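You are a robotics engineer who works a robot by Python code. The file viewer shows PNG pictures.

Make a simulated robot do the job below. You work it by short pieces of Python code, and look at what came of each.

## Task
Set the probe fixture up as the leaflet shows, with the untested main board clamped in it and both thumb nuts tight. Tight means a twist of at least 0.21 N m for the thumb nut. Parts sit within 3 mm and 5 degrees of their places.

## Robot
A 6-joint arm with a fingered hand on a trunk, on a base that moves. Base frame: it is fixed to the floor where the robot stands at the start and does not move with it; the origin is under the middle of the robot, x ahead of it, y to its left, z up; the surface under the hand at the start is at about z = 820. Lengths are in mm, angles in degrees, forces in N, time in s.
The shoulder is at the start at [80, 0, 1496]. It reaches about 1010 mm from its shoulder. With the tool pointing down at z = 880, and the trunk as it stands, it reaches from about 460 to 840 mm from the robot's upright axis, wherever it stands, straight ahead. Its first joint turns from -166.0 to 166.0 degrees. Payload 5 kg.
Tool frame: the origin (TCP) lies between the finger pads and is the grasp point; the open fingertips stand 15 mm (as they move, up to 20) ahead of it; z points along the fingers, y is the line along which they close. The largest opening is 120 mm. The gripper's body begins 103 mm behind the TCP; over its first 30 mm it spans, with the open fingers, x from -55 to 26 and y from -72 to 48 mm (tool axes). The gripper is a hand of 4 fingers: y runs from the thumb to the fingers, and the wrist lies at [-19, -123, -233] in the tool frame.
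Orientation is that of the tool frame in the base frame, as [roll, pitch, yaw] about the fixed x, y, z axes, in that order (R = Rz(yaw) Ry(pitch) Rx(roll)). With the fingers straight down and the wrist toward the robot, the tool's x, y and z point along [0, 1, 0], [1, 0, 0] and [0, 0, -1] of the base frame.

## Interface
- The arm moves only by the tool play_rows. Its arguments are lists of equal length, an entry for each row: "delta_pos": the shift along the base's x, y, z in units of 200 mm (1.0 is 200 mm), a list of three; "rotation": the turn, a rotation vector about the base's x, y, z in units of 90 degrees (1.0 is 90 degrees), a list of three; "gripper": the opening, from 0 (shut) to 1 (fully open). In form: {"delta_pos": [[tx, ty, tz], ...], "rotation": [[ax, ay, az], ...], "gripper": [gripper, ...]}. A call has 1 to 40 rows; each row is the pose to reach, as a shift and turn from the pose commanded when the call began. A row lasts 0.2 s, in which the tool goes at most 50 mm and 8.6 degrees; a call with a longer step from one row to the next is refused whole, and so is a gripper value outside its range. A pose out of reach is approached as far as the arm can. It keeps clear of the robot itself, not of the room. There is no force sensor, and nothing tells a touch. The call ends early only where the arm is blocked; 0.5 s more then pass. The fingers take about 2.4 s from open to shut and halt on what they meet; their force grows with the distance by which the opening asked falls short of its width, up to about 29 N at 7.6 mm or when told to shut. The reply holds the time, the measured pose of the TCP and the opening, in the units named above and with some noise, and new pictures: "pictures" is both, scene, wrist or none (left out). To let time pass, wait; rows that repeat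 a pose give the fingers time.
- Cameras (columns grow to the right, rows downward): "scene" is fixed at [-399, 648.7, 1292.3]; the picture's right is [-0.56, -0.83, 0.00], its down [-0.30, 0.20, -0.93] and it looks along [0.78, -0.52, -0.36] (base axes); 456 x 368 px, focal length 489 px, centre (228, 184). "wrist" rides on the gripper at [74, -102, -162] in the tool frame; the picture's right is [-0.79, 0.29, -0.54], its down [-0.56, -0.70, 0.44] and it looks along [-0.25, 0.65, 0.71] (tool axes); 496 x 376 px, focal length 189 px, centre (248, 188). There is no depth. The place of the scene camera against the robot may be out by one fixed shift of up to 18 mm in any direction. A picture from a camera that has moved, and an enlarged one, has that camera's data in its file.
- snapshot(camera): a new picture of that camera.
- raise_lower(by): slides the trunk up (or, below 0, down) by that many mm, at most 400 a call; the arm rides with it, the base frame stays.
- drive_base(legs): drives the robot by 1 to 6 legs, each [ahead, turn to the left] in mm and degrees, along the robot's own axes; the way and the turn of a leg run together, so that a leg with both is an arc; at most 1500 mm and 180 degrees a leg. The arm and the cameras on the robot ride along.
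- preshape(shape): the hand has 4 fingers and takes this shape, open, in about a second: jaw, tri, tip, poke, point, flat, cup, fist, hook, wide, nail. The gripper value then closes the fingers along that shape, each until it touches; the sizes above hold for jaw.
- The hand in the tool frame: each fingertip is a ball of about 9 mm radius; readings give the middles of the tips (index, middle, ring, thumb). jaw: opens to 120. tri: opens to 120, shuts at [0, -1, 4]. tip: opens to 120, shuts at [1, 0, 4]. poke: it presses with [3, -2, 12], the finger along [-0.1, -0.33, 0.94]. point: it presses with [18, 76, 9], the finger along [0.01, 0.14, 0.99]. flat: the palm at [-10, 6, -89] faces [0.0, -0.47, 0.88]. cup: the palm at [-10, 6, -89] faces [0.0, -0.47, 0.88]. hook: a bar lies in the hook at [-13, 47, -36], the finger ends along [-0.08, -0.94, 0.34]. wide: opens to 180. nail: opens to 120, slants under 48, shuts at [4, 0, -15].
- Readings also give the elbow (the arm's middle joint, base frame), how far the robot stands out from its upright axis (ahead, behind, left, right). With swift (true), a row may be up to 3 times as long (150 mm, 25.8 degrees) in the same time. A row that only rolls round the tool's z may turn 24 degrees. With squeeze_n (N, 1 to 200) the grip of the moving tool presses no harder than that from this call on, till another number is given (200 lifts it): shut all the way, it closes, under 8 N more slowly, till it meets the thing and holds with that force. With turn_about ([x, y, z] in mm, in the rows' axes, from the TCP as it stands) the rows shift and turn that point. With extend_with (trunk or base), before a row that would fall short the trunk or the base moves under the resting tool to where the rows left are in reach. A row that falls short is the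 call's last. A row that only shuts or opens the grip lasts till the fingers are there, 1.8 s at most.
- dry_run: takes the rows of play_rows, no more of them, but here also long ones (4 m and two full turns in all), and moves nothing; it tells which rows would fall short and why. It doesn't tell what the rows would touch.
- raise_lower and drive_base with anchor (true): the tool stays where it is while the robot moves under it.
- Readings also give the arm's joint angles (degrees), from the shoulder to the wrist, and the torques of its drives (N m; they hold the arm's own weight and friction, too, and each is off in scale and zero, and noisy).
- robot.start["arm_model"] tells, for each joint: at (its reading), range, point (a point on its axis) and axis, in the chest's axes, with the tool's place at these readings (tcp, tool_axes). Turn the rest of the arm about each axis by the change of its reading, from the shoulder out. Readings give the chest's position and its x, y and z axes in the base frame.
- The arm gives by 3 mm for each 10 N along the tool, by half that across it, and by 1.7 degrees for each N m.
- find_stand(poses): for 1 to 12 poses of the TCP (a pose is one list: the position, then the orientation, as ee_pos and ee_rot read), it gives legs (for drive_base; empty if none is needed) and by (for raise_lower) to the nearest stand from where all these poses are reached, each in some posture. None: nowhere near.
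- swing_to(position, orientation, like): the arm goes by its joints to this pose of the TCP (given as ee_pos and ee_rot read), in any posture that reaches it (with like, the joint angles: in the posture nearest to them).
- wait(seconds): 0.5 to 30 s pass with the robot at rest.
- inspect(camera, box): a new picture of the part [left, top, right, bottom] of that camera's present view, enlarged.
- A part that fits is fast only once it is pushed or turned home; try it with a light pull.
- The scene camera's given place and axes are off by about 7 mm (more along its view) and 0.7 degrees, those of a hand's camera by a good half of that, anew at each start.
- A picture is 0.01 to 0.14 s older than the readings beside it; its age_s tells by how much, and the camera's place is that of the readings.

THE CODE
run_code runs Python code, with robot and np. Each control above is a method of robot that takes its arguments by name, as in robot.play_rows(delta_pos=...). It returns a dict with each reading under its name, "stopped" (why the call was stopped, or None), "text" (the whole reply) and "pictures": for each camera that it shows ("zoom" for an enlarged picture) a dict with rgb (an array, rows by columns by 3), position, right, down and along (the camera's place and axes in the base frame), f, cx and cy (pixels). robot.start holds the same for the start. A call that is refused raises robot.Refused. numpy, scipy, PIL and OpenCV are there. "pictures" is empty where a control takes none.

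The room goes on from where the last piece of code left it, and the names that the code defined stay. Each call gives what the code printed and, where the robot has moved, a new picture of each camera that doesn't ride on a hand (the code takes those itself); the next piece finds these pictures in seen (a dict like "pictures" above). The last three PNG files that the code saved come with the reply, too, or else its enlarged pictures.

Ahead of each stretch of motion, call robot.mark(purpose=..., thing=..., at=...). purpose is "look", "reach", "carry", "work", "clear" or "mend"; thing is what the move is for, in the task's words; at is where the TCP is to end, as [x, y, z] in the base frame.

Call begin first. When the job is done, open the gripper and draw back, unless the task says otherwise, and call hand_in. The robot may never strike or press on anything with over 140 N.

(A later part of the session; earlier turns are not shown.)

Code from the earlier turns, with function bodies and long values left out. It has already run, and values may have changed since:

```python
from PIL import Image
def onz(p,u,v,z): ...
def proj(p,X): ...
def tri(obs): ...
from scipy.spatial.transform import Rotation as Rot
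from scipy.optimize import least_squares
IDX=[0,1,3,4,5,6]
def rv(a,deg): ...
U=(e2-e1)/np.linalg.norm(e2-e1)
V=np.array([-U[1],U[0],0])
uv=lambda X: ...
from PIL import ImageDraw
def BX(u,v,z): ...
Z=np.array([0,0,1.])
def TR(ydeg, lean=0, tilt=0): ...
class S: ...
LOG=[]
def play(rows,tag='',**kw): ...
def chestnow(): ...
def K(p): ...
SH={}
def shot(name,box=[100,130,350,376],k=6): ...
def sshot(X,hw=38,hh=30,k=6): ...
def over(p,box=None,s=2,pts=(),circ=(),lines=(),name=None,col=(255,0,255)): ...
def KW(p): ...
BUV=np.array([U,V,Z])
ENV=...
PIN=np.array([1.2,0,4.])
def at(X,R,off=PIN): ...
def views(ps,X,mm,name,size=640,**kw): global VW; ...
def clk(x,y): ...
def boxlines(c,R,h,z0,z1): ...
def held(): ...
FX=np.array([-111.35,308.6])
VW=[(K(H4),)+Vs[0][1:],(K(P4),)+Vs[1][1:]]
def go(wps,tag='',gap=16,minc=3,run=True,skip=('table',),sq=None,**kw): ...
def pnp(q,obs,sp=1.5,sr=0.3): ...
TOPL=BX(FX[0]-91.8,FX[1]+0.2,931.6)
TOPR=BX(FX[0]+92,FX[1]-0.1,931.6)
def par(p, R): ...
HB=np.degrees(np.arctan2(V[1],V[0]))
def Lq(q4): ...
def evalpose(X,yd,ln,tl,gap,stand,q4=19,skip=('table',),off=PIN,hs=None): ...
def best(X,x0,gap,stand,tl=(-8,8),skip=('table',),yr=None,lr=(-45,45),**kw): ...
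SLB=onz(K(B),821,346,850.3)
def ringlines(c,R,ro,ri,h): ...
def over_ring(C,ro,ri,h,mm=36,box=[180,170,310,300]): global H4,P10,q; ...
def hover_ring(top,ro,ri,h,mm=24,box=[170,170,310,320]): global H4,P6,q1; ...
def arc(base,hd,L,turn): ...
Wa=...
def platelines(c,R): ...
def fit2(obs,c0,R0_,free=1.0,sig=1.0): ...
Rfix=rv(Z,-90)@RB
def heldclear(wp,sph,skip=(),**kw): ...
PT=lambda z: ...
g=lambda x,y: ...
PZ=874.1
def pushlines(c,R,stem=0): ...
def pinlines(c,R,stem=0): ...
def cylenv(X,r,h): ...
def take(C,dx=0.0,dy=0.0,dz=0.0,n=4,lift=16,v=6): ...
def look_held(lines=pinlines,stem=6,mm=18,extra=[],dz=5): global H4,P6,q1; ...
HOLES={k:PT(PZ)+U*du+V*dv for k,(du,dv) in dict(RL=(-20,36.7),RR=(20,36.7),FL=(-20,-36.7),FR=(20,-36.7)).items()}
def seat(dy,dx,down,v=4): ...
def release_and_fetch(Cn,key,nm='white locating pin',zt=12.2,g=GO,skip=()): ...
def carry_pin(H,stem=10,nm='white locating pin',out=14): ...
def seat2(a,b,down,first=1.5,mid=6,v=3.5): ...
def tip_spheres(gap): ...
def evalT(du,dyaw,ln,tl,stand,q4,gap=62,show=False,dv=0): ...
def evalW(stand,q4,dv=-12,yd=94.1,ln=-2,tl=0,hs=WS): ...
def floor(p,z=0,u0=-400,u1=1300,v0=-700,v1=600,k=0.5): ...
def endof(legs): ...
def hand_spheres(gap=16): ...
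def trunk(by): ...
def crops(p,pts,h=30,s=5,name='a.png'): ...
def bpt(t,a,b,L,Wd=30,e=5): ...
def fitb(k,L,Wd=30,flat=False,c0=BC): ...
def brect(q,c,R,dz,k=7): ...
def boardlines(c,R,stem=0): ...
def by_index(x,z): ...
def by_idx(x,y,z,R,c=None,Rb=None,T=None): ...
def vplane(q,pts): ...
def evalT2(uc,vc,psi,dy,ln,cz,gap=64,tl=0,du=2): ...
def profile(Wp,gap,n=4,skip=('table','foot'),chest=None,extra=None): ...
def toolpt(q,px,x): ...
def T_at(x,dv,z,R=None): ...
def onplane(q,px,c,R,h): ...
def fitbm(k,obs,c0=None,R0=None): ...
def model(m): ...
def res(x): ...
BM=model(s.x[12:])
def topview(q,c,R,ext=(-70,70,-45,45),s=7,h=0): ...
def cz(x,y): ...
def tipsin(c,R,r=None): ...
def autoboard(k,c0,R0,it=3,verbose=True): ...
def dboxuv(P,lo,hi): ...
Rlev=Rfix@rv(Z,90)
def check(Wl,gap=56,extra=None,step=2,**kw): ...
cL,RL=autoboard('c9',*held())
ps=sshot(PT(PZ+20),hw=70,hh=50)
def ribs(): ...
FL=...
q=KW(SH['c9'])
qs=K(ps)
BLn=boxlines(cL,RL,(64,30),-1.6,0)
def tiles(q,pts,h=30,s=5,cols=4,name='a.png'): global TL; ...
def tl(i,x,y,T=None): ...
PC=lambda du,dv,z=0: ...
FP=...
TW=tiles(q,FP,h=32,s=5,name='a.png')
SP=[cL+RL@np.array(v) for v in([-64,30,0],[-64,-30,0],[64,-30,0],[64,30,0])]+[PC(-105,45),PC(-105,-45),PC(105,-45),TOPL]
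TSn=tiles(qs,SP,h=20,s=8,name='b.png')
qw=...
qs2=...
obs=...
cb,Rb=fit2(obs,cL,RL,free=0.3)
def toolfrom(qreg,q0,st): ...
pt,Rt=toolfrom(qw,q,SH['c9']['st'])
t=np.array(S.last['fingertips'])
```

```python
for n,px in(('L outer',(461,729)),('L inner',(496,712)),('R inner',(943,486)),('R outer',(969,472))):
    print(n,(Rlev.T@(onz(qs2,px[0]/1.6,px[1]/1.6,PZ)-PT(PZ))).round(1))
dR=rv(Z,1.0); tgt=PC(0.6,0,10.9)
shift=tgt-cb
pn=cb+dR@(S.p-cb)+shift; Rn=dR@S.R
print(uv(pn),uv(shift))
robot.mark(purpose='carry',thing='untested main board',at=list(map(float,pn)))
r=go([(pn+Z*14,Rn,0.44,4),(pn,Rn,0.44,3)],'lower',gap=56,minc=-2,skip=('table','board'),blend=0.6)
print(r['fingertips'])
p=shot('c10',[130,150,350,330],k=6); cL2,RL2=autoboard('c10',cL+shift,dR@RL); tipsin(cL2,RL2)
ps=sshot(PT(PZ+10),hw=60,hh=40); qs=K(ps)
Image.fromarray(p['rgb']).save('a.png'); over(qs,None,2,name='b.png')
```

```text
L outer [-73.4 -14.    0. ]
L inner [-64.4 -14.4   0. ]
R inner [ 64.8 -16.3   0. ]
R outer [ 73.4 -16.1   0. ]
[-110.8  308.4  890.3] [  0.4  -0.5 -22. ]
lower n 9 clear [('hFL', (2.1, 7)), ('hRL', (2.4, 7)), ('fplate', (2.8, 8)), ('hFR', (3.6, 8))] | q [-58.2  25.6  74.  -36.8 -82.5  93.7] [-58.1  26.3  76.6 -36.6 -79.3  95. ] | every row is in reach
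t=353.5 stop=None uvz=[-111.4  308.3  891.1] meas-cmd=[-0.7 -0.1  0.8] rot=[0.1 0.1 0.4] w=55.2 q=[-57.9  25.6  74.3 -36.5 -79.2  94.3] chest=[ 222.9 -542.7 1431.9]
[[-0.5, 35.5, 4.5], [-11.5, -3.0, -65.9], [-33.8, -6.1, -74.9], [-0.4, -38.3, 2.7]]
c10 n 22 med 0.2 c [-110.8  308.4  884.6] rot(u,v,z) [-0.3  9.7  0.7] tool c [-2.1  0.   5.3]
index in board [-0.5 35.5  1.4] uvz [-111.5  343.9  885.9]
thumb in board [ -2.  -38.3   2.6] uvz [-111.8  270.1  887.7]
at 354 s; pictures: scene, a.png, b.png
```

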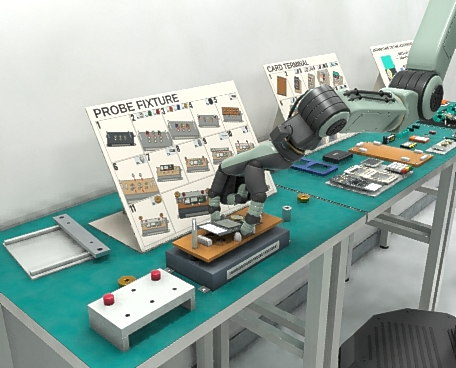

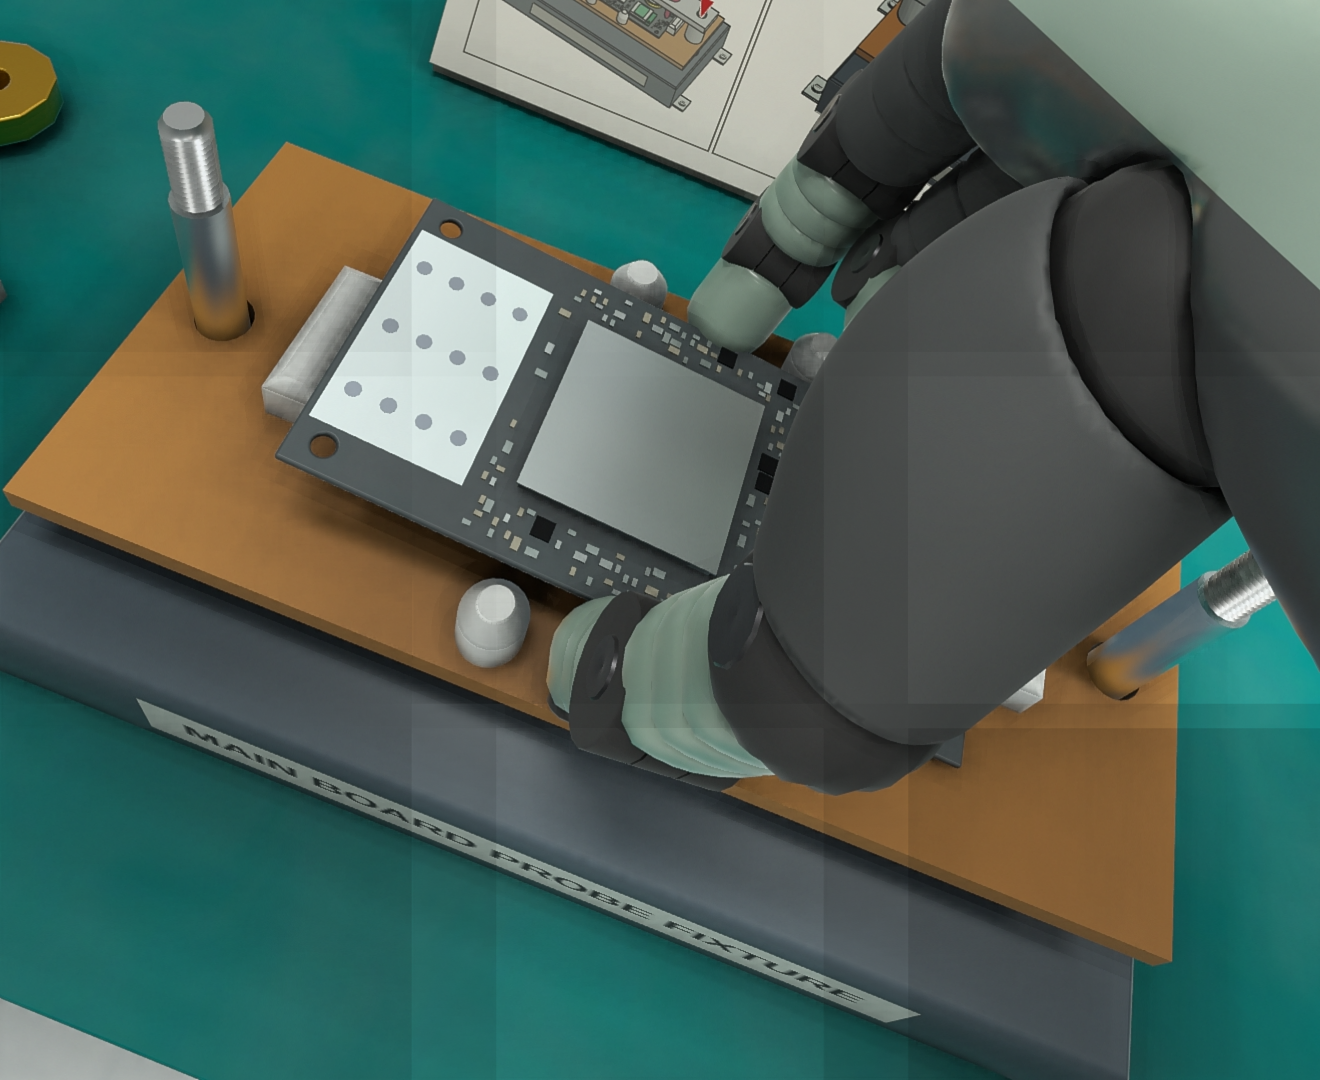

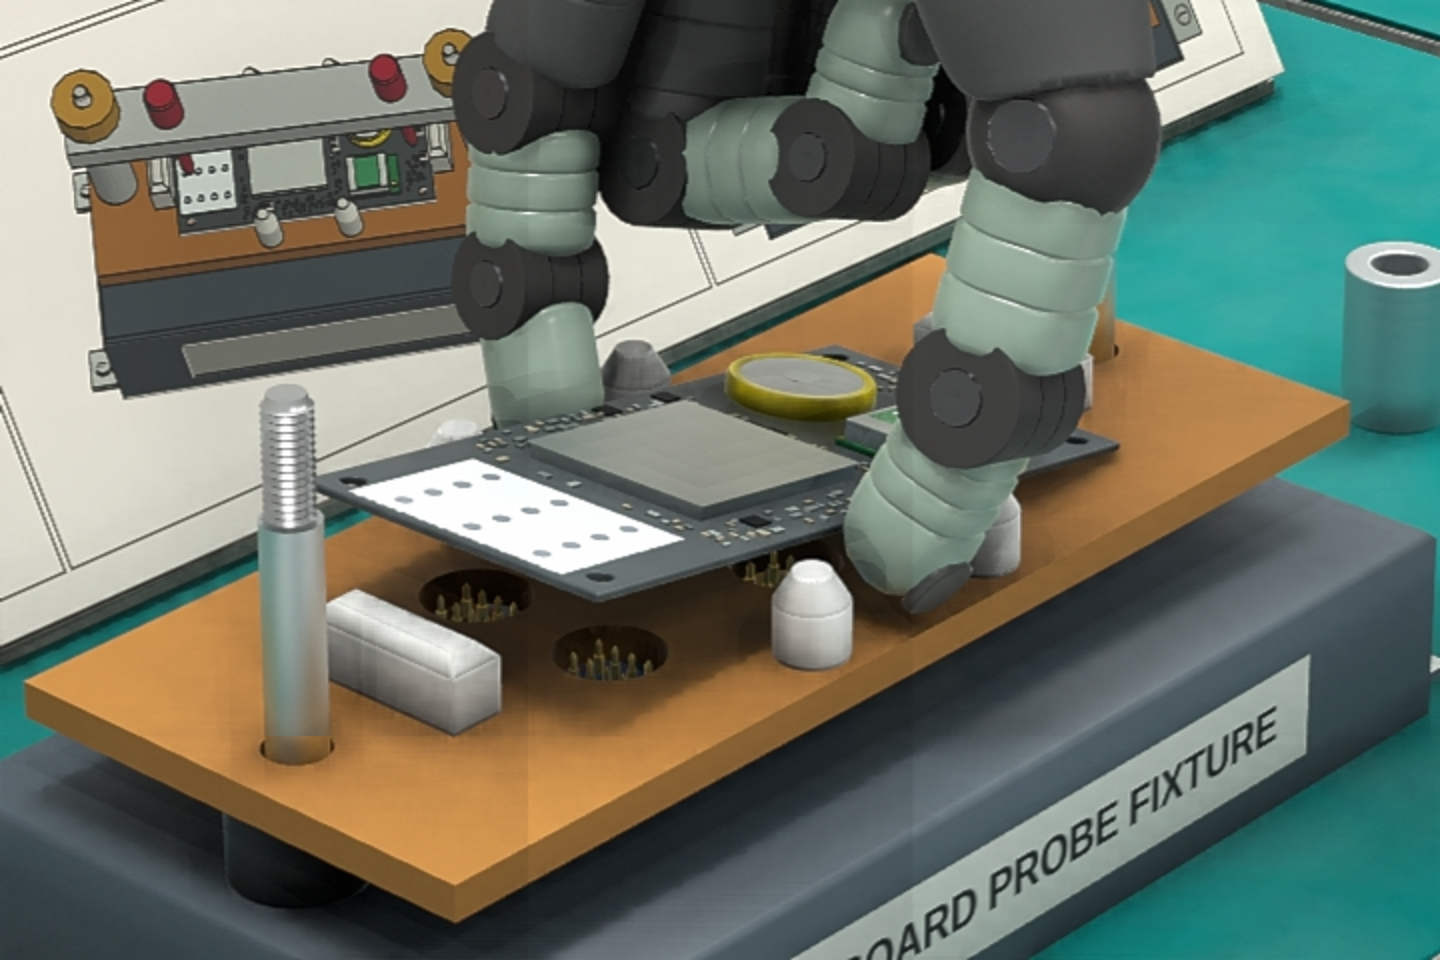

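```python
q=KW(SH['c10'])
qw=pnp(q,[(FP[0],(287,141.5),1),(FP[1],(3,490),1.5),(FP[2],(1172,961),1),(FP[3],(184,116),1),(FP[5],(496,601),1.5)],sp=3,sr=0.7)
h=lambda x,y:(x/2,y/2)
qs2=pnp(qs,[(SP[4],h(24,683),1),(SP[5],h(456,886),1),(SP[6],h(1350,403),1),(SP[7],h(285,393),1),(PC(105,45),h(933,253),1)],sp=1.5,sr=0.05)
obs=[(qw,[64,-30,0],(962,765)),(qw,[-64,-30,0],(275,455)),(qw,[-64,30,0],(433,199)),(qw,BM['h1'],(450,229)),(qw,BM['h2'],(322,445)),
     (qs2,[-64,30,0],h(316,479)),(qs2,[-64,-30,0],h(598,594)),(qs2,[64,-30,0],h(1119,442)),(qs2,[64,30,0],h(836,345))]
cb,Rb=fit2(obs,cL2,RL2,free=0.3)
print('board rel',(Rlev.T@(cb-PT(PZ))).round(1),'rot',np.degrees(Rot.from_matrix(Rlev.T@Rb).as_rotvec()).round(1))
for a in(-1,1):
    for b in(-1,1): print((Rlev.T@(cb+Rb@np.array([64*a,30*b,-1.6])-PT(PZ))).round(1))
```

```text
pnp res [-0.4, 0.1, 0.5, 0.5, 0.1, -0.2, 0.5, -0.8, -1.1, 0.8] x [-0.41, -0.76, -0.4, 3.56, -2.44, 0.77]
pnp res [0.6, 0.5, 0.3, 0.7, -0.4, -1.3, 0.3, -0.1, -1.7, -0.2] x [0.01, -0.02, -0.03, 0.49, 0.5, 0.64]
fit c [-110.05, 308.82, 885.91] rot(u,v,z) [-0.91, 0.28, 0.73] shift2 [ 0.4 -0.1  0.5] res 9.8
board rel [ 1.2  0.2 11.8] rot [-1.2 10.   1.4]
[-61.3 -31.3  21.9]
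[-62.9  28.7  20.7]
[ 64.7 -28.4  -0.3]
[63.2 31.5 -1.4]
at 354 s; pictures: none, as the robot has not moved
```

```python
robot.mark(purpose='clear',thing='untested main board',at=list(map(float,S.p)))
pr=S.p-Z*0.8; Rr=rv(Z,-0.5)@S.R
r=play([(pr,Rr,0.50),(pr,Rr,0.535),(pr,Rr,0.57),(pr,Rr,0.57)],'release')
print(r['fingertips'])
p=shot('c11',[130,150,350,330],k=6)
ps=sshot(PT(PZ+10),hw=60,hh=40); qs=K(ps)
over(qs,None,2,name='b.png',lines=boxlines(PT(PZ+1.6),Rlev,(64,30),-1.6,0)[1:2])
```

```text
t=355.2 stop=None uvz=[-111.8  309.1  890.9] meas-cmd=[-1.   0.7  1.4] rot=[-0.1  0.1  0.5] w=67.5 q=[-58.   25.8  73.9 -36.7 -79.3  95. ] chest=[ 222.7 -542.7 1431.9]
[[-0.1, 43.3, 4.5], [-12.5, -4.6, -56.6], [-32.7, -7.1, -65.9], [0.6, -44.8, 2.9]]
at 355 s; pictures: scene, b.png
```

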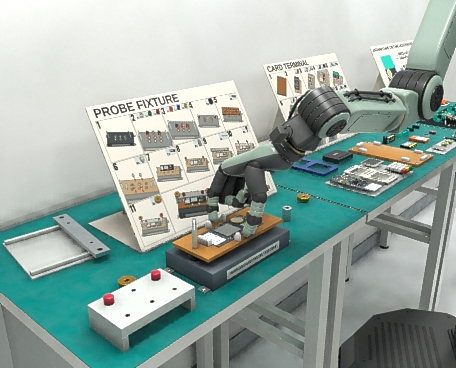

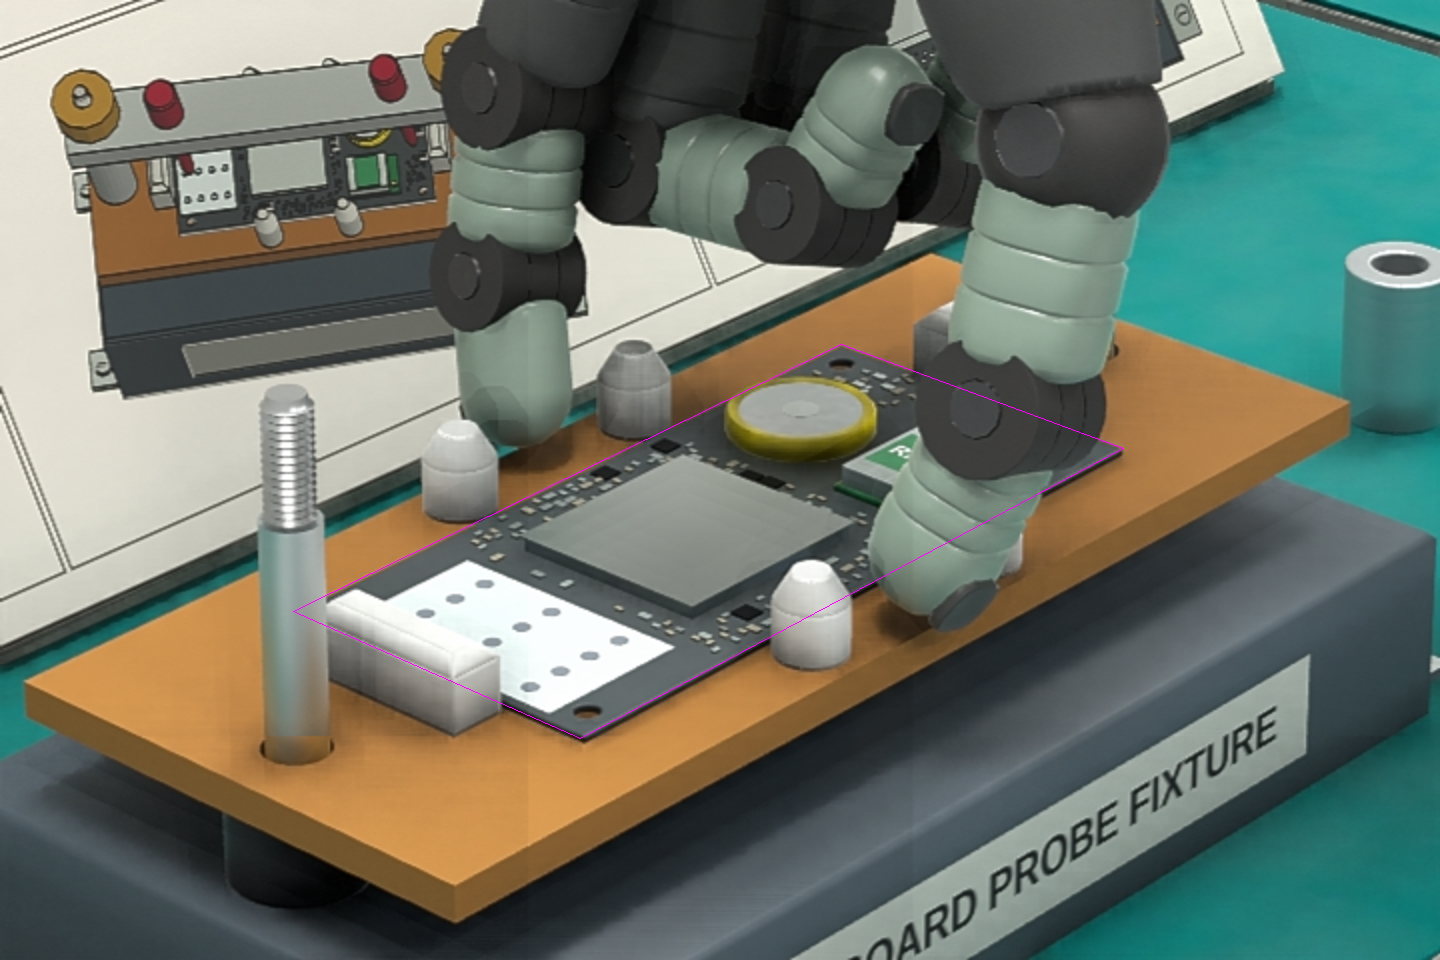

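```python
print(PIN, uv(SLB)); print(np.round(Wa).tolist())
```

```text
[1.2 0.  4. ] [ 88.2 320.4 850.3]
[[-85.0, 562.0, 1140.0, 45.0, -15.0, -15.0], [-98.0, 630.0, 1135.0, 59.0, -26.0, -24.0], [-86.0, 691.0, 1064.0, 94.0, -20.0, -18.0], [-73.0, 700.0, 963.0, 117.0, -26.0, -6.0], [-96.0, 700.0, 857.0, 96.0, -6.0, 7.0]]
at 355 s; pictures: none, as the robot has not moved
```

```python
for t,p_,R_,r_ in LOG:
    if 95<r_['time_s']<205: print(t,r_['time_s'],par(p_,R_).round(1).tolist(),r_['gripper_width'],np.round(np.array(r_['joint angles'])[IDX]).astype(int).tolist(),uv(np.array(r_['chest position'])).round().tolist(),round(r_['robot x, y, heading'][2]-14.08,1))
```

```text
seat 96.4 [-112.0, 294.9, 871.4, 86.0, -18.2, -1.7] 12.0 [-7, 0, 98, 39, -84, -99] [-57.0, -223.0, 1496.0] -14.0
grip 98.1 [-112.0, 294.9, 871.4, 86.0, -18.2, -1.7] 26.7 [-7, 0, 98, 39, -84, -99] [-57.0, -223.0, 1496.0] -14.0
over orange 102.7 [-327.1, 432.7, 853.7, 56.5, -20.0, 0.0] 27.1 [-40, 19, 70, 6, -48, -40] [-57.0, -223.0, 1496.0] -14.0
down orange 104.0 [-327.5, 432.9, 836.7, 56.5, -20.0, 0.0] 27.1 [-40, 20, 66, 6, -45, -40] [-57.0, -223.0, 1496.0] -14.0
grip 105.5 [-327.5, 432.9, 836.7, 56.5, -20.0, 0.0] 11.3 [-40, 20, 66, 6, -45, -40] [-57.0, -223.0, 1496.0] -14.0
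carry orange 110.2 [-72.8, 294.3, 880.6, 86.5, -20.0, 0.0] 11.6 [-2, 0, 100, 39, -87, -103] [-57.0, -223.0, 1496.0] -14.0
seat 111.8 [-74.3, 294.1, 871.3, 84.9, -20.6, -3.1] 12.0 [0, 0, 97, 42, -85, -106] [-57.0, -223.0, 1496.0] -14.0
grip 113.0 [-74.3, 294.1, 871.3, 84.9, -20.6, -3.1] 16.4 [0, 0, 97, 42, -85, -106] [-57.0, -223.0, 1496.0] -14.0
over blue 117.1 [81.4, 396.0, 853.2, 97.0, -28.0, 0.0] 27.7 [14, 23, 62, 45, -89, -137] [-56.0, -222.0, 1496.0] -14.0
down blue 118.6 [79.5, 395.7, 836.1, 97.0, -28.0, 0.0] 27.9 [14, 23, 59, 45, -87, -139] [-57.0, -223.0, 1496.0] -14.0
grip 120.1 [79.5, 395.7, 836.1, 97.0, -28.0, 0.0] 13.0 [14, 23, 59, 45, -87, -139] [-57.0, -223.0, 1496.0] -14.0
carry blue 124.9 [-153.2, 293.9, 880.9, 86.5, -28.0, -0.0] 14.8 [-14, -6, 104, 37, -72, -100] [-57.0, -223.0, 1496.0] -14.0
seat 126.8 [-151.8, 294.4, 869.8, 87.0, -28.0, -0.9] 11.6 [-13, -5, 102, 39, -72, -102] [-57.0, -223.0, 1496.0] -14.0
grip 128.1 [-151.8, 294.4, 869.8, 87.0, -28.0, -0.9] 21.7 [-13, -5, 102, 39, -72, -102] [-57.0, -223.0, 1496.0] -14.0
over blackB 132.8 [160.3, 299.2, 852.6, 62.0, 14.0, 0.0] 32.0 [23, 30, 51, 35, -100, -94] [-56.0, -223.0, 1496.0] -14.0
down blackB 134.1 [161.6, 298.9, 835.5, 62.0, 14.0, 0.0] 32.2 [23, 32, 46, 34, -96, -96] [-56.0, -223.0, 1496.0] -14.0
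grip 134.8 [161.6, 298.9, 835.5, 62.0, 14.0, 0.0] 18.9 [23, 31, 46, 34, -96, -96] [-56.0, -223.0, 1496.0] -14.0
carry blackB 138.4 [-19.3, 310.4, 953.8, 62.0, 14.0, 0.0] 15.5 [5, 17, 89, 41, -108, -64] [-57.0, -223.0, 1496.0] -14.0
thread blackB 140.3 [-20.6, 311.2, 929.6, 62.0, 14.0, 0.0] 15.5 [5, 17, 86, 40, -105, -66] [-57.0, -223.0, 1496.0] -14.0
slide blackB 142.8 [-21.2, 311.0, 870.1, 62.0, 14.0, 0.0] 16.3 [5, 16, 76, 39, -98, -73] [-56.0, -223.0, 1496.0] -14.0
grip 144.4 [-21.2, 311.0, 870.1, 62.0, 14.0, 0.0] 35.5 [5, 16, 76, 39, -98, -73] [-56.0, -223.0, 1496.0] -14.0
raise 145.4 [-21.2, 311.0, 905.1, 62.0, 14.0, 0.0] 35.5 [5, 16, 76, 39, -98, -72] [-54.0, -224.0, 1528.0] -14.0
above leaflet 149.1 [-90.0, 560.0, 1140.0, 45.0, -15.0, -15.0] 35.5 [-9, 31, 88, 31, -76, -53] [-55.0, -224.0, 1528.0] -14.0
drive 155.1 [-90.0, 560.0, 1140.0, 45.0, -15.0, -15.0] 35.5 [34, 1, 133, 39, -94, -53] [-58.0, 36.0, 1528.0] 15.5
raise 155.8 [-85.1, 562.5, 1148.0, 45.0, -15.0, -15.0] 35.5 [34, 2, 133, 39, -94, -53] [-59.0, 38.0, 1535.0] 15.5
into gap 159.8 [-90.0, 700.1, 883.5, 101.1, -11.0, 3.8] 35.5 [25, 34, 46, 34, -84, -119] [-59.0, 38.0, 1535.0] 15.5
over blackA 161.6 [-94.9, 700.7, 852.7, 97.0, -7.5, 4.5] 35.5 [24, 40, 31, 34, -76, -118] [-59.0, 35.0, 1536.0] 15.5
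down blackA 163.5 [-94.9, 700.7, 837.7, 97.0, -7.5, 4.5] 35.5 [24, 44, 18, 35, -70, -123] [-59.0, 35.0, 1536.0] 15.5
grip 165.2 [-94.9, 700.7, 837.7, 97.0, -7.5, 4.5] 18.3 [24, 44, 18, 35, -70, -123] [-59.0, 35.0, 1536.0] 15.5
lift blackA 167.5 [-90.0, 700.1, 883.5, 101.1, -11.0, 3.8] 17.0 [25, 34, 45, 34, -84, -119] [-59.0, 35.0, 1536.0] 15.5
exit 171.5 [-95.0, 555.0, 1140.0, 48.0, -14.0, -14.0] 17.0 [33, 1, 133, 40, -95, -54] [-59.0, 35.0, 1536.0] 15.5
drive 173.1 [22.2, 454.0, 1140.0, 37.0, -14.0, -14.0] 17.0 [33, 1, 133, 41, -96, -54] [-41.0, -64.0, 1536.0] 4.4
toL 176.3 [-203.4, 309.5, 955.9, 88.0, -7.5, 4.5] 17.0 [-6, -13, 121, 30, -93, -74] [-40.0, -61.0, 1535.0] 4.4
onL 177.8 [-203.3, 308.5, 917.0, 88.0, -7.5, 4.5] 17.0 [-6, -14, 115, 30, -87, -77] [-40.0, -61.0, 1535.0] 4.4
grip 179.5 [-203.3, 308.5, 917.0, 88.0, -7.5, 4.5] 30.8 [-6, -14, 115, 30, -87, -77] [-40.0, -61.0, 1535.0] 4.4
toPlate 183.2 [-357.4, 589.2, 864.6, 81.5, -28.0, 0.0] 100.9 [-19, 20, 62, 27, -44, -81] [-40.0, -61.0, 1535.0] 4.4
nudge 185.1 [-368.9, 589.7, 849.4, 81.5, -28.0, 0.0] 97.1 [-20, 22, 57, 28, -40, -82] [-40.0, -61.0, 1535.0] 4.4
wedge 186.9 [-353.4, 587.4, 845.9, 81.5, -28.0, 0.0] 95.6 [-19, 20, 58, 29, -41, -84] [-40.0, -61.0, 1535.0] 4.4
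sink 188.5 [-358.0, 588.1, 839.5, 81.5, -28.0, 0.0] 94.6 [-19, 21, 56, 30, -39, -84] [-40.0, -61.0, 1535.0] 4.4
grip 189.8 [-358.0, 588.1, 839.5, 81.5, -28.0, 0.0] 85.9 [-19, 21, 56, 30, -39, -84] [-40.0, -61.0, 1535.0] 4.4
liftPlate 190.9 [-358.0, 588.1, 853.5, 81.5, -28.0, 0.0] 86.0 [-19, 20, 59, 28, -42, -82] [-40.0, -61.0, 1535.0] 4.4
up 192.7 [-358.0, 573.1, 958.5, 81.5, -28.0, 0.0] 85.9 [-20, 16, 84, 21, -60, -71] [-40.0, -61.0, 1535.0] 4.4
drive 194.6 [-348.0, 430.2, 959.4, 81.5, -28.0, 0.0] 85.9 [-20, 16, 84, 21, -60, -71] [-30.0, -204.0, 1536.0] 4.2
toFix 198.8 [-112.0, 306.8, 945.5, 0.7, -27.5, -0.0] 85.9 [-23, -4, 107, -37, -78, 17] [-31.0, -202.0, 1535.0] 4.2
plateOn 200.4 [-112.4, 305.2, 926.3, -0.1, -26.9, -0.7] 85.9 [-24, -5, 104, -38, -75, 21] [-31.0, -201.0, 1535.0] 4.2
plateDown 201.9 [-112.4, 305.2, 900.3, -0.1, -26.9, -0.7] 78.7 [-24, -5, 100, -39, -72, 24] [-29.0, -201.0, 1535.0] 4.2
level 203.5 [-112.2, 304.3, 891.3, 4.7, -28.3, 8.8] 77.9 [-22, -1, 96, -35, -77, 17] [-30.0, -201.0, 1535.0] 4.2
at 355 s; pictures: none, as the robot has not moved
```

```python
ENV['pcb']=lambda P:dboxuv(P,[FX[0]-64,FX[1]-30,PZ],[FX[0]+64,FX[1]+30,PZ+6.5])
ENV['ribL']=lambda P:dboxuv(P,[FX[0]-73.5,FX[1]-15,PZ],[FX[0]-64.5,FX[1]+15,PZ+11])
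ENV['ribR']=lambda P:dboxuv(P,[FX[0]+64.5,FX[1]-15,PZ],[FX[0]+73.5,FX[1]+15,PZ+11])
RS=TR(8,19,0); OFFC=uv(pt-SH['c9']['st'][0]); OFFV=pt-SH['c9']['st'][0]
CB=np.r_[SLB[:2],820.5]
pg=at(CB+Z*20,RS)-OFFV
w=[(S.p+Z*24,S.R.copy(),0.57,12),(BX(-100,309,966),TR(1,21,0),0.45,24),(BX(-10,312,972),TR(4,20,0),0.32,38),(pg+Z*85-U*8,RS,0.30,38),(pg+Z*30,RS,0.30,24),(pg,RS,0.30,10)]
robot.mark(purpose='reach',thing='grey sleeve',at=list(map(float,pg)))
r=go(w,'toSleeveB',gap=36,minc=1.5,skip=('table','sleeveB'),blend=1.0)
if r: over_ring(CB,10,5.3,30,mm=34)
```

```text
toSleeveB n 18 clear [('hFL', (2.5, 0)), ('pcb', (2.6, 0)), ('hRL', (2.9, 0)), ('fplate', (3.1, 0))] | q [-58.2  -4.5  73.7 -37.  -92.8  73.3] [-51.8  26.  116.1 -30.  -75.1  95.6] | every row is in reach
t=359.1 stop=None uvz=[ 89.4 320.8 843.9] meas-cmd=[-0.4  1.1 -0.1] rot=[0.2 0.3 0.2] w=38.0 q=[-51.4  -4.7 107.1 -30.4 -74.8  79.4] chest=[ 222.8 -542.8 1431.9]
at 359 s; pictures: scene, v.png
```

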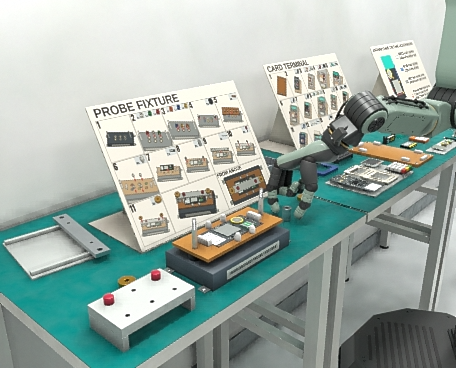

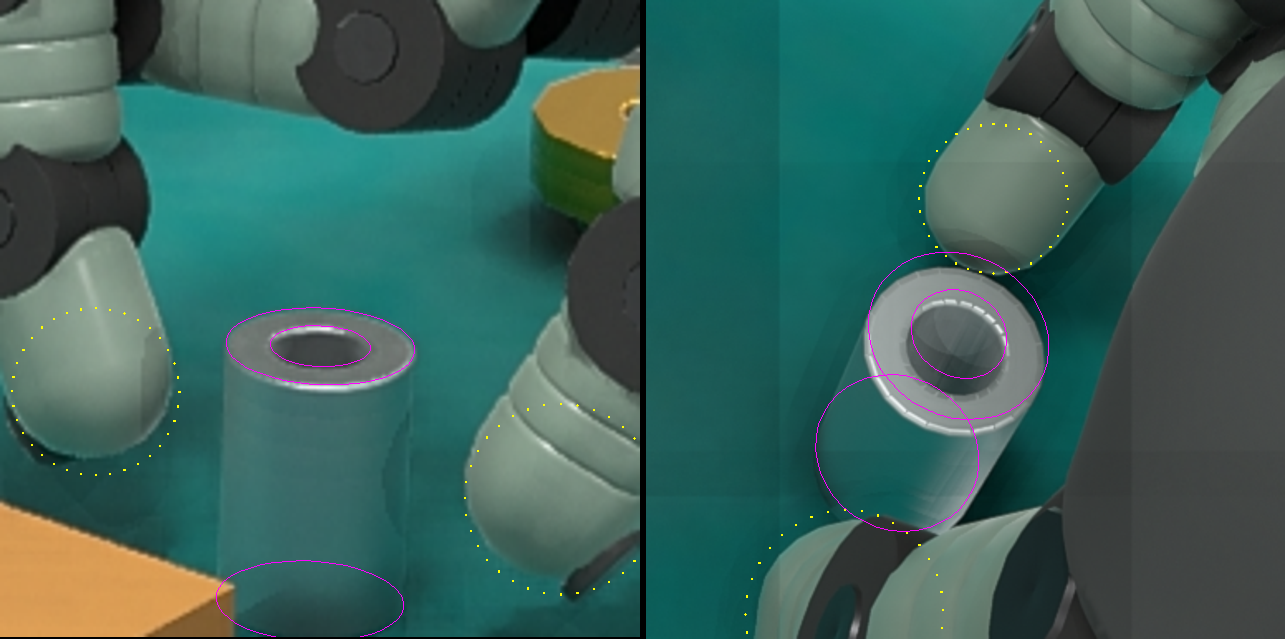

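```python
r=take(CB,dx=0.0,dy=-0.6,dz=-0.5,n=5)
over_ring(CB,10,5.3,30,mm=34)
```

```text
t=361.2 stop=None uvz=[ 89.5 320.3 843.4] meas-cmd=[-0.4  1.3 -0.1] rot=[0.2 0.3 0.2] w=15.9 q=[-51.5  -4.7 107.1 -30.5 -74.8  79.5] chest=[ 222.8 -542.8 1431.9]
[[2.2, 16.9, 5.4], [-11.7, -4.1, -65.2], [-32.7, -7.0, -73.0], [-0.5, -15.9, 3.0]]
at 361 s; pictures: scene, v.png
```

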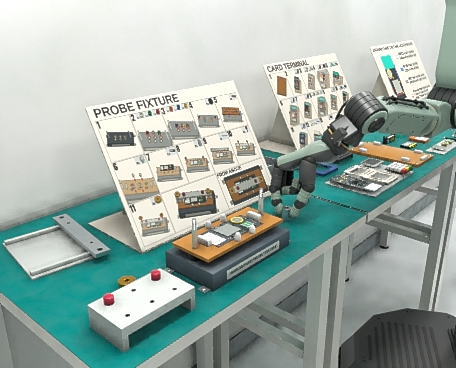

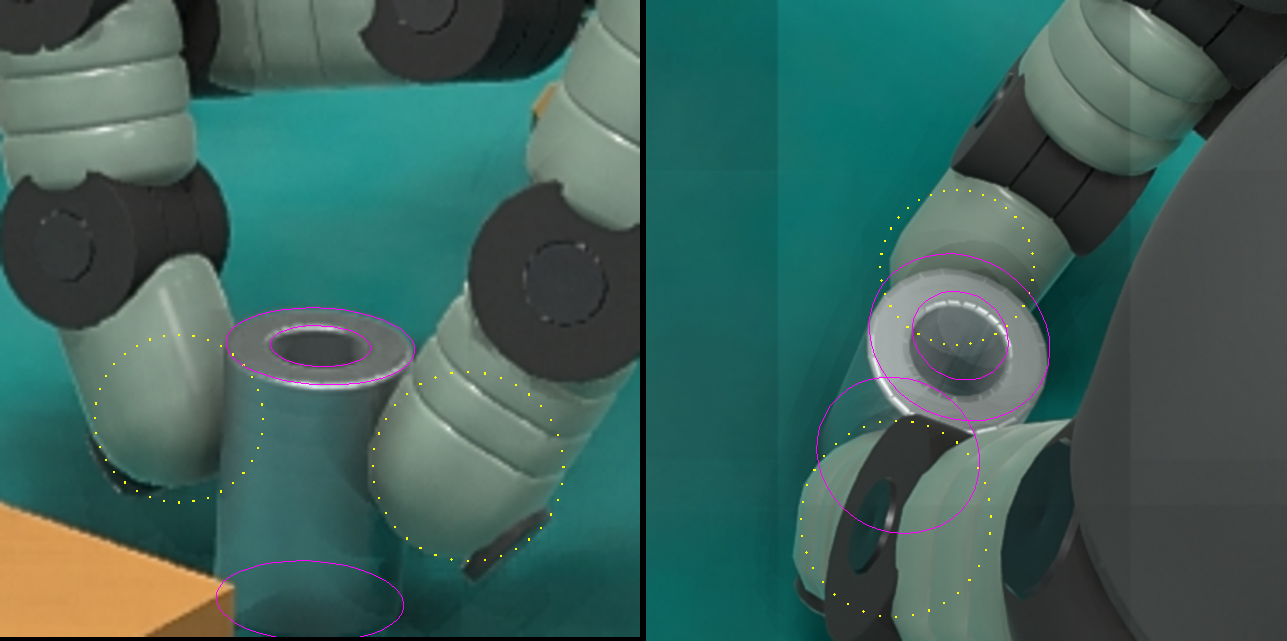

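```python
ph=TOPR+Z*4.0-S.R@S.hc
RSph=np.array([[0,0,5,10.],[0,0,20,10.]])
w=[(S.p+Z*25,None,0,12),(S.p+Z*105-U*25,None,0,32),(ph+Z*16+U*22,None,0,28),(ph,None,0,10)]
robot.mark(purpose='carry',thing='grey sleeve',at=list(map(float,ph-Z*61)))
ENV.pop('sleeveB',None)
heldclear(w,RSph,blend=0.8)
r=go(w,'carrySleeveB',gap=16,minc=3,blend=0.8)
c,R=hover_ring(TOPR,10,5.3,30,mm=30)
```

```text
held clear [('table', (-3.5, 0)), ('postR', (-1.4, 12)), ('fplate', (48.0, 12)), ('ribR', (48.5, 12))]
carrySleeveB n 13 clear [('postR', (14.8, 12)), ('nut2', (52.6, 0)), ('fplate', (61.6, 12)), ('ribR', (61.9, 12))] | q [-55.6  -4.6 104.6 -31.6 -93.2  71.7] [-51.9  13.7 116.3 -30.1 -75.2  79.7] | every row is in reach
t=364.3 stop=None uvz=[-18.2 308.3 959.4] meas-cmd=[-0.6  1.1  0.8] rot=[0.2 0.3 0.2] w=15.9 q=[-55.3  13.7 104.7 -31.1 -90.4  74.4] chest=[ 222.9 -542.8 1431.9]
at 364 s; pictures: scene, v.png
```

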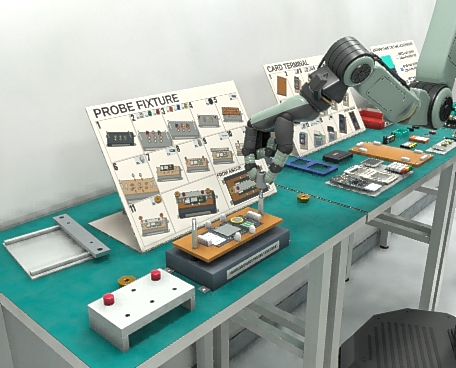

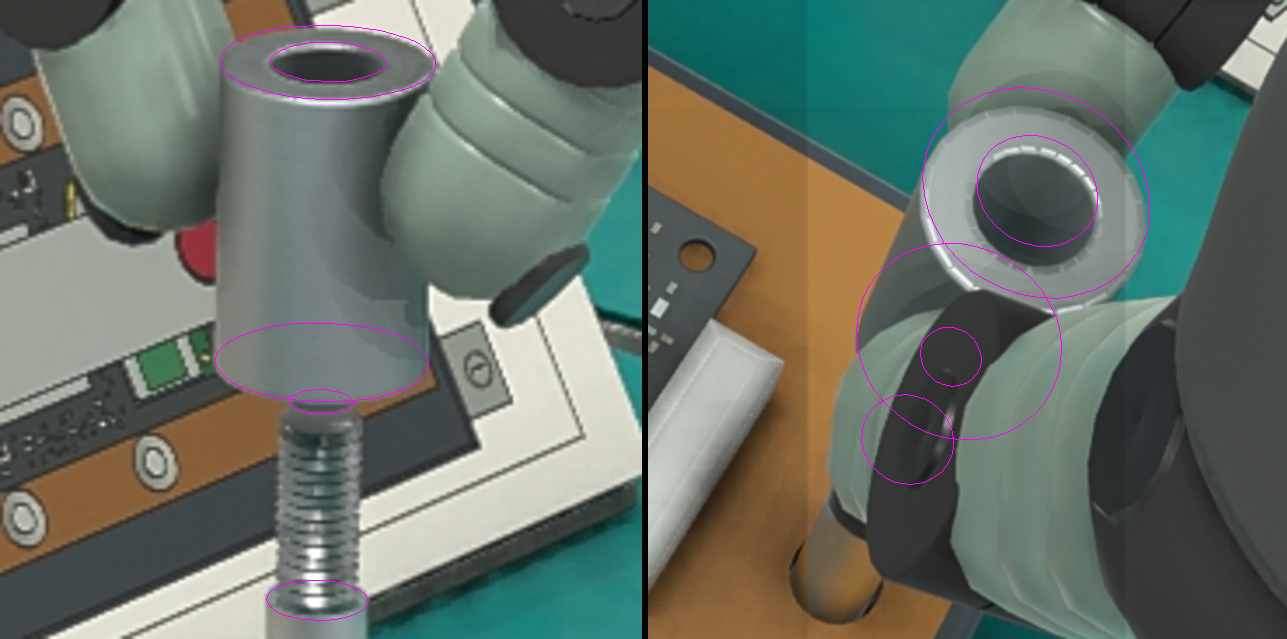

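```python
pW,x0_,_,l_,t_,sx_,sy_=VW[1]
f=lambda X:((proj(pW,X)-[l_,t_])*[sx_,sy_]+[x0_,0]).round(0)
print('hole',f(PC(92,0,0)),'board hole',f(PC(58.5,25.4,1.6)),'board corner',f(PC(64,30,1.6)),'ringtop',f(c+R[:,2]*30))
def shifted(p,pairs):
    def res(x):
        q_=dict(p); q_['position']=np.array(p['position'])+x
        return np.r_[np.concatenate([proj(q_,X)-np.array(px) for X,px in pairs]),x/2.0]
    s=least_squares(res,np.zeros(3)); q_=dict(p); q_['position']=np.array(p['position'])+s.x; print('shift',uv(s.x),s.fun[:-3].round(1)); return q_
b_=shifted(pW,[(PC(92,0,0),clk(835,579)[1:]),(PC(58.5,25.4,1.6),clk(698,255)[1:]),(PC(64,30,1.6),clk(756,247)[1:])])
a_=shifted(VW[0][0],[(TOPR-Z*20.1,clk(317,601)[1:])])
X,res_=tri([(a_,)+tuple(clk(328,66)[1:]),(b_,)+tuple(clk(1036,208)[1:])]); print('ring top - post top',uv(X-TOPR),res_)
```

```text
hole [843. 565.] board hole [708. 245.] board corner [765. 238.] ringtop [1037.  190.]
shift [ 0.1  2.2 -0.8] [-0.4 -0.6  0.3 -0.1  0.2  0.6]
shift [0.1 0.1 0.2] [ 0. -0.]
ring top - post top [ 0.8  0.4 33.6] [0.1, 0.1]
at 364 s; pictures: none, as the robot has not moved
```

```python
p0=S.p-U*0.7-V*0.3
w=[(p0-Z*3,None,0,3),(p0-Z*20,None,0,8),(p0-Z*30,None,0,5),(p0-Z*52,None,0,9),(p0-Z*60.3,None,0,4)]
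r=go(w,'slideB',gap=16,minc=2,blend=0.5)
c,R=held(); H4=sshot(c+Z*25); P6=shot('w',[170,170,310,320]); q1=KW(P6)
views([K(H4),q1],c+Z*22,42,'v.png',lines=ringlines(PC(92,0,0.2),np.eye(3),10,5.3,30))
```

```text
slideB n 12 clear [('postR', (-1.1, 4)), ('fplate', (6.5, 11)), ('ribR', (7.7, 11)), ('blackB', (17.0, 11))] | q [-55.6  11.3  97.3 -31.9 -90.5  74.5] [-55.6  13.7 104.5 -31.6 -82.4  79.6] | every row is in reach
NOT RUN
at 364 s; pictures: scene, v.png
```

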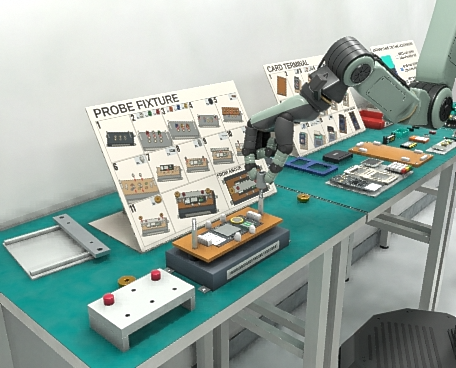

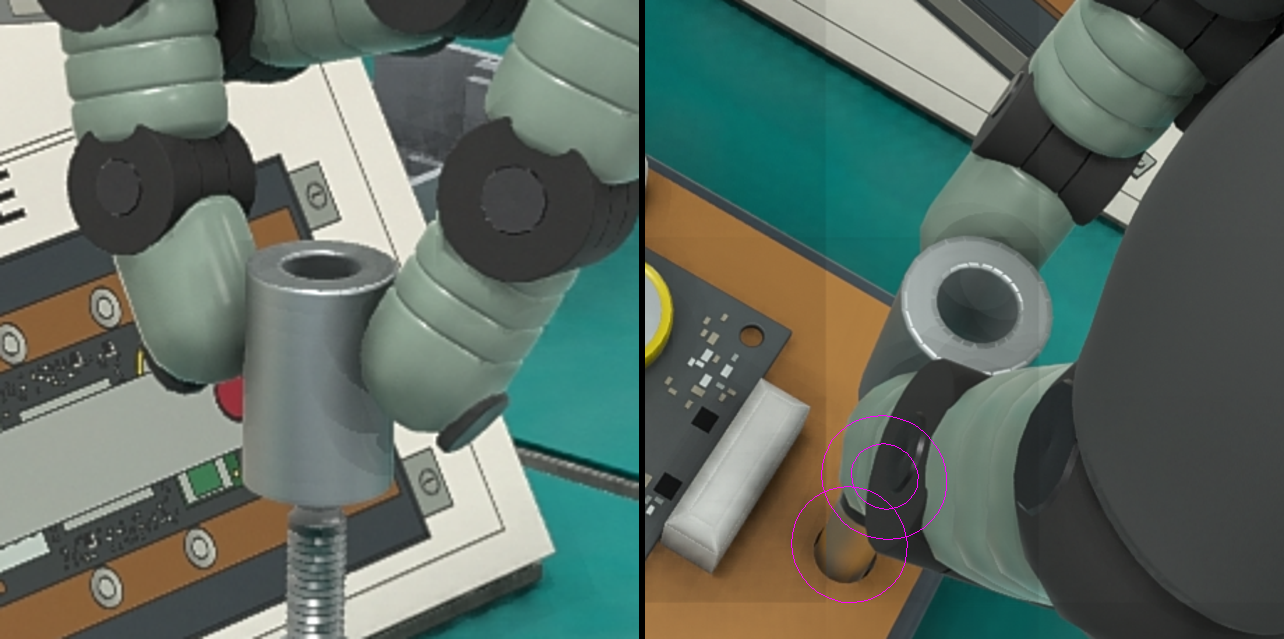

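```python
r=go(w,'slideB',gap=24,minc=2,blend=0.5)
c,R=held(); H4=sshot(c+Z*25); P6=shot('w',[170,170,310,320]); q1=KW(P6)
views([K(H4),q1],c+Z*22,42,'v.png',lines=ringlines(PC(92,0,0.2),np.eye(3),10,5.3,30))
```

```text
slideB n 12 clear [('postR', (2.8, 4)), ('fplate', (6.1, 11)), ('ribR', (7.3, 11)), ('blackB', (17.5, 11))] | q [-55.6  11.3  97.3 -31.9 -90.5  74.5] [-55.6  13.7 104.5 -31.6 -82.4  79.6] | every row is in reach
t=367.1 stop=None uvz=[-18.5 307.4 899.6] meas-cmd=[-0.1  0.6  1.3] rot=[0.2 0.3 0.2] w=14.7 q=[-55.5  11.2  97.6 -31.6 -82.2  79.5] chest=[ 222.8 -542.8 1431.9]
at 367 s; pictures: scene, v.png
```

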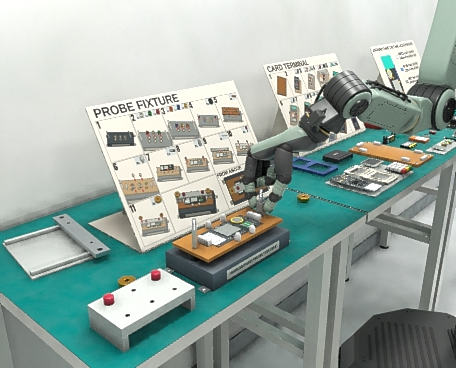

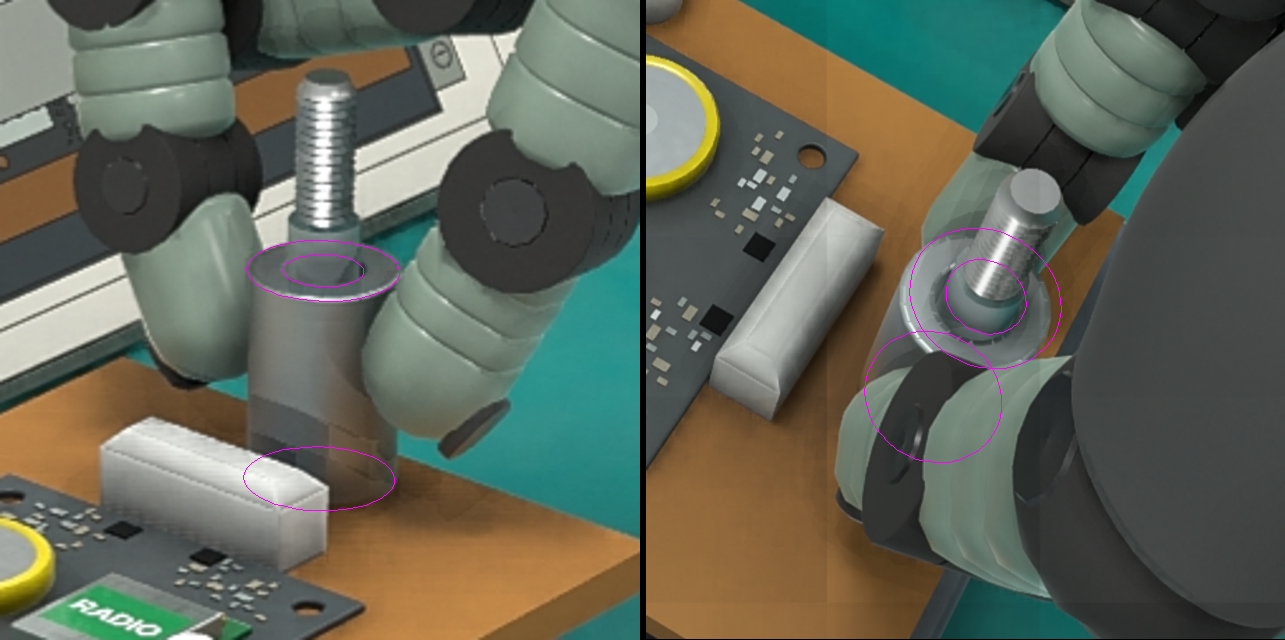

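```python
ENV['slR']=cylenv(PC(92,0,0),10,30)
CA=BX(-25.3,679,820.5)
c,y=chestnow(); stand=(uv(c)[0],uv(c)[1],y-HB); print(stand,Lq(19))
out=[]
for yd in range(0,100,10):
    row=[]
    for ln in range(10,80,10):
        b_=max((evalpose(CA+Z*22,yd,ln,t_,36,stand,skip=('table','sleeveA','foot'),q4=25)[0],t_) for t_ in(-20,-10,0,10,20))
        row.append('%6.0f/%3d'%b_)
    print(yd,' '.join(row))
```

```text
(np.float64(580.6962489606981), np.float64(84.04490729946045), np.float64(28.79151520078397)) 749.2709653701714
0    -13/ 20    -15/ 20    -15/ 10    -16/ 20    -12/ 20     -8/ 10    -12/ 20
10    -15/ 10    -14/-10    -15/  0    -16/  0    -12/ 10     -7/  0    -13/  0
20    -16/ 10    -14/-20    -16/  0    -13/  0     -6/-10     -7/-10    -12/-10
30    -15/  0    -16/-10    -16/-20     -9/-10     -3/-20     -8/-20    -13/-20
40    -16/  0    -14/-20    -12/-20     -7/-20    -12/-20    -15/-20    -16/-20
50    -16/-10    -15/-20    -10/-20    -19/-20    -25/-20    -29/-20    -30/-20
60    -13/-20     -7/-20    -18/-20    -28/-20    -35/-20    -39/-20    -40/-20
70     -5/-20    -11/-20    -24/-20    -35/-20    -42/-20    -50/-20    -60/-20
80      2/-20    -14/-20    -36/-20    -60/-20    -80/-20    -95/-20   -148/-20
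90    -16/-20    -46/-20    -75/-20   -154/-20   -171/-20   -185/-20   -193/-20
at 367 s; pictures: none, as the robot has not moved
```

```python
for st in[(-58,36,12),(-58,36,5),(-70,40,12)]:
    x=best(CA+Z*22,[100,-5,5],36,st,tl=(-10,10),skip=('table','sleeveA','foot'),q4=24)
    x=best(CA+Z*22,[100,-5,2],36,st,tl=(-3,3),skip=('table','sleeveA','foot'),q4=24)
def endof(legs,b=None,h=None):
    c,y=chestnow(); b=np.array([c[0],c[1],0]) if b is None else b; h=y if h is None else h; tr=[]
    for L,t in legs:
        for f in np.linspace(0,1,12): tr.append(uv(arc(b,h,L*f,t*f)[0])[:2])
        b,h=arc(b,h,L,t)
    return np.r_[(b@BUV.T)[:2],h-HB],np.array(tr)
def res(x): return endof([[-295,-119],[-x[0],0],[-110,102.2],[x[1],0]])[0][:2]-[-58,36]
s=least_squares(res,[420,240],diff_step=1e-3); LG=[[-295,-119],[-round(s.x[0]),0],[-110,102.2],[round(s.x[1]),0]]
e,tr=endof(LG); print(LG,e); print([round(np.hypot(*(tr-[uu,270]).T).min()) for uu in(-400,175,215,253,293,1035)])
print(tr[::6].round().tolist())
for t,p_,R_,r_ in LOG:
    if t=='drive': print(r_['time_s'],par(p_,R_).round(1).tolist(),uv(np.array(r_['chest position'])).round().tolist(),round(r_['robot x, y, heading'][2]-HB,1),r_['stands out'])
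```

```text
(-58, 36, 12) [104.3  -5.8  10. ] 17.7 [  24.5   41.6   24.2   27.4  -75.6 -127.4] 1551 [(17.7, 'leaf'), (17.8, 'wall'), (25.6, 'board')]
(-58, 36, 12) [102.1  -4.4   3. ] 7.1 [  26.9   43.8   24.2   32.1  -82.7 -126.7] 1516 [(7.1, 'leaf'), (7.1, 'wall'), (24.3, 'board')]
(-58, 36, 5) [107.4  -6.8  10. ] 18.1 [  16.6   41.2   24.2   27.6  -75.4 -130.1] 1555 [(18.1, 'leaf'), (18.1, 'wall'), (26.0, 'board')]
(-58, 36, 5) [102.8  -4.9   3. ] 7.8 [  19.1   43.2   24.2   32.4  -81.8 -127.3] 1523 [(7.8, 'leaf'), (8.0, 'wall'), (24.4, 'board')]
(-70, 40, 12) [99.3 -4.3 10. ] 18.0 [  25.7   41.4   24.2   27.4  -74.9 -123.5] 1553 [(18.0, 'leaf'), (18.0, 'wall'), (25.0, 'board')]
(-70, 40, 12) [103.  -5.   3.] 7.4 [  28.1   43.6   24.3   31.8  -83.3 -128.8] 1518 [(7.4, 'leaf'), (7.6, 'wall'), (24.4, 'board')]
[[-295, -119], [-403, 0], [-110, 102.2], [241, 0]] [-57.9  36.3  12. ]
[414, 330, 359, 377, 343, 491]
[[581.0, 84.0], [571.0, -68.0], [456.0, -126.0], [236.0, -126.0], [53.0, -125.0], [2.0, -152.0], [-8.0, -199.0], [-35.0, -71.0]]
83.7 [-130.0, 390.0, 975.0, 58.0, 0.0, 0.0] [-56.0, -222.0, 1495.0] -14.0 [643.0, 296.0, 338.0, 338.0]
155.1 [-90.0, 560.0, 1140.0, 45.0, -15.0, -15.0] [-58.0, 36.0, 1528.0] 15.5 [558.0, 296.0, 338.0, 338.0]
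173.1 [22.2, 454.0, 1140.0, 37.0, -14.0, -14.0] [-41.0, -64.0, 1536.0] 4.4 [546.0, 296.0, 338.0, 338.0]
194.6 [-348.0, 430.2, 959.4, 81.5, -28.0, 0.0] [-30.0, -204.0, 1536.0] 4.2 [692.0, 296.0, 341.0, 338.0]
261.5 [551.0, -128.8, 1145.0, -52.4, -14.0, -14.0] [36.0, -129.0, 1535.0] -90.2 [569.0, 296.0, 338.0, 338.0]
270.0 [332.3, 535.9, 1145.7, 66.3, -14.0, -14.0] [581.0, 85.0, 1536.0] 28.7 [570.0, 296.0, 338.0, 338.0]
at 367 s; pictures: none, as the robot has not moved
```

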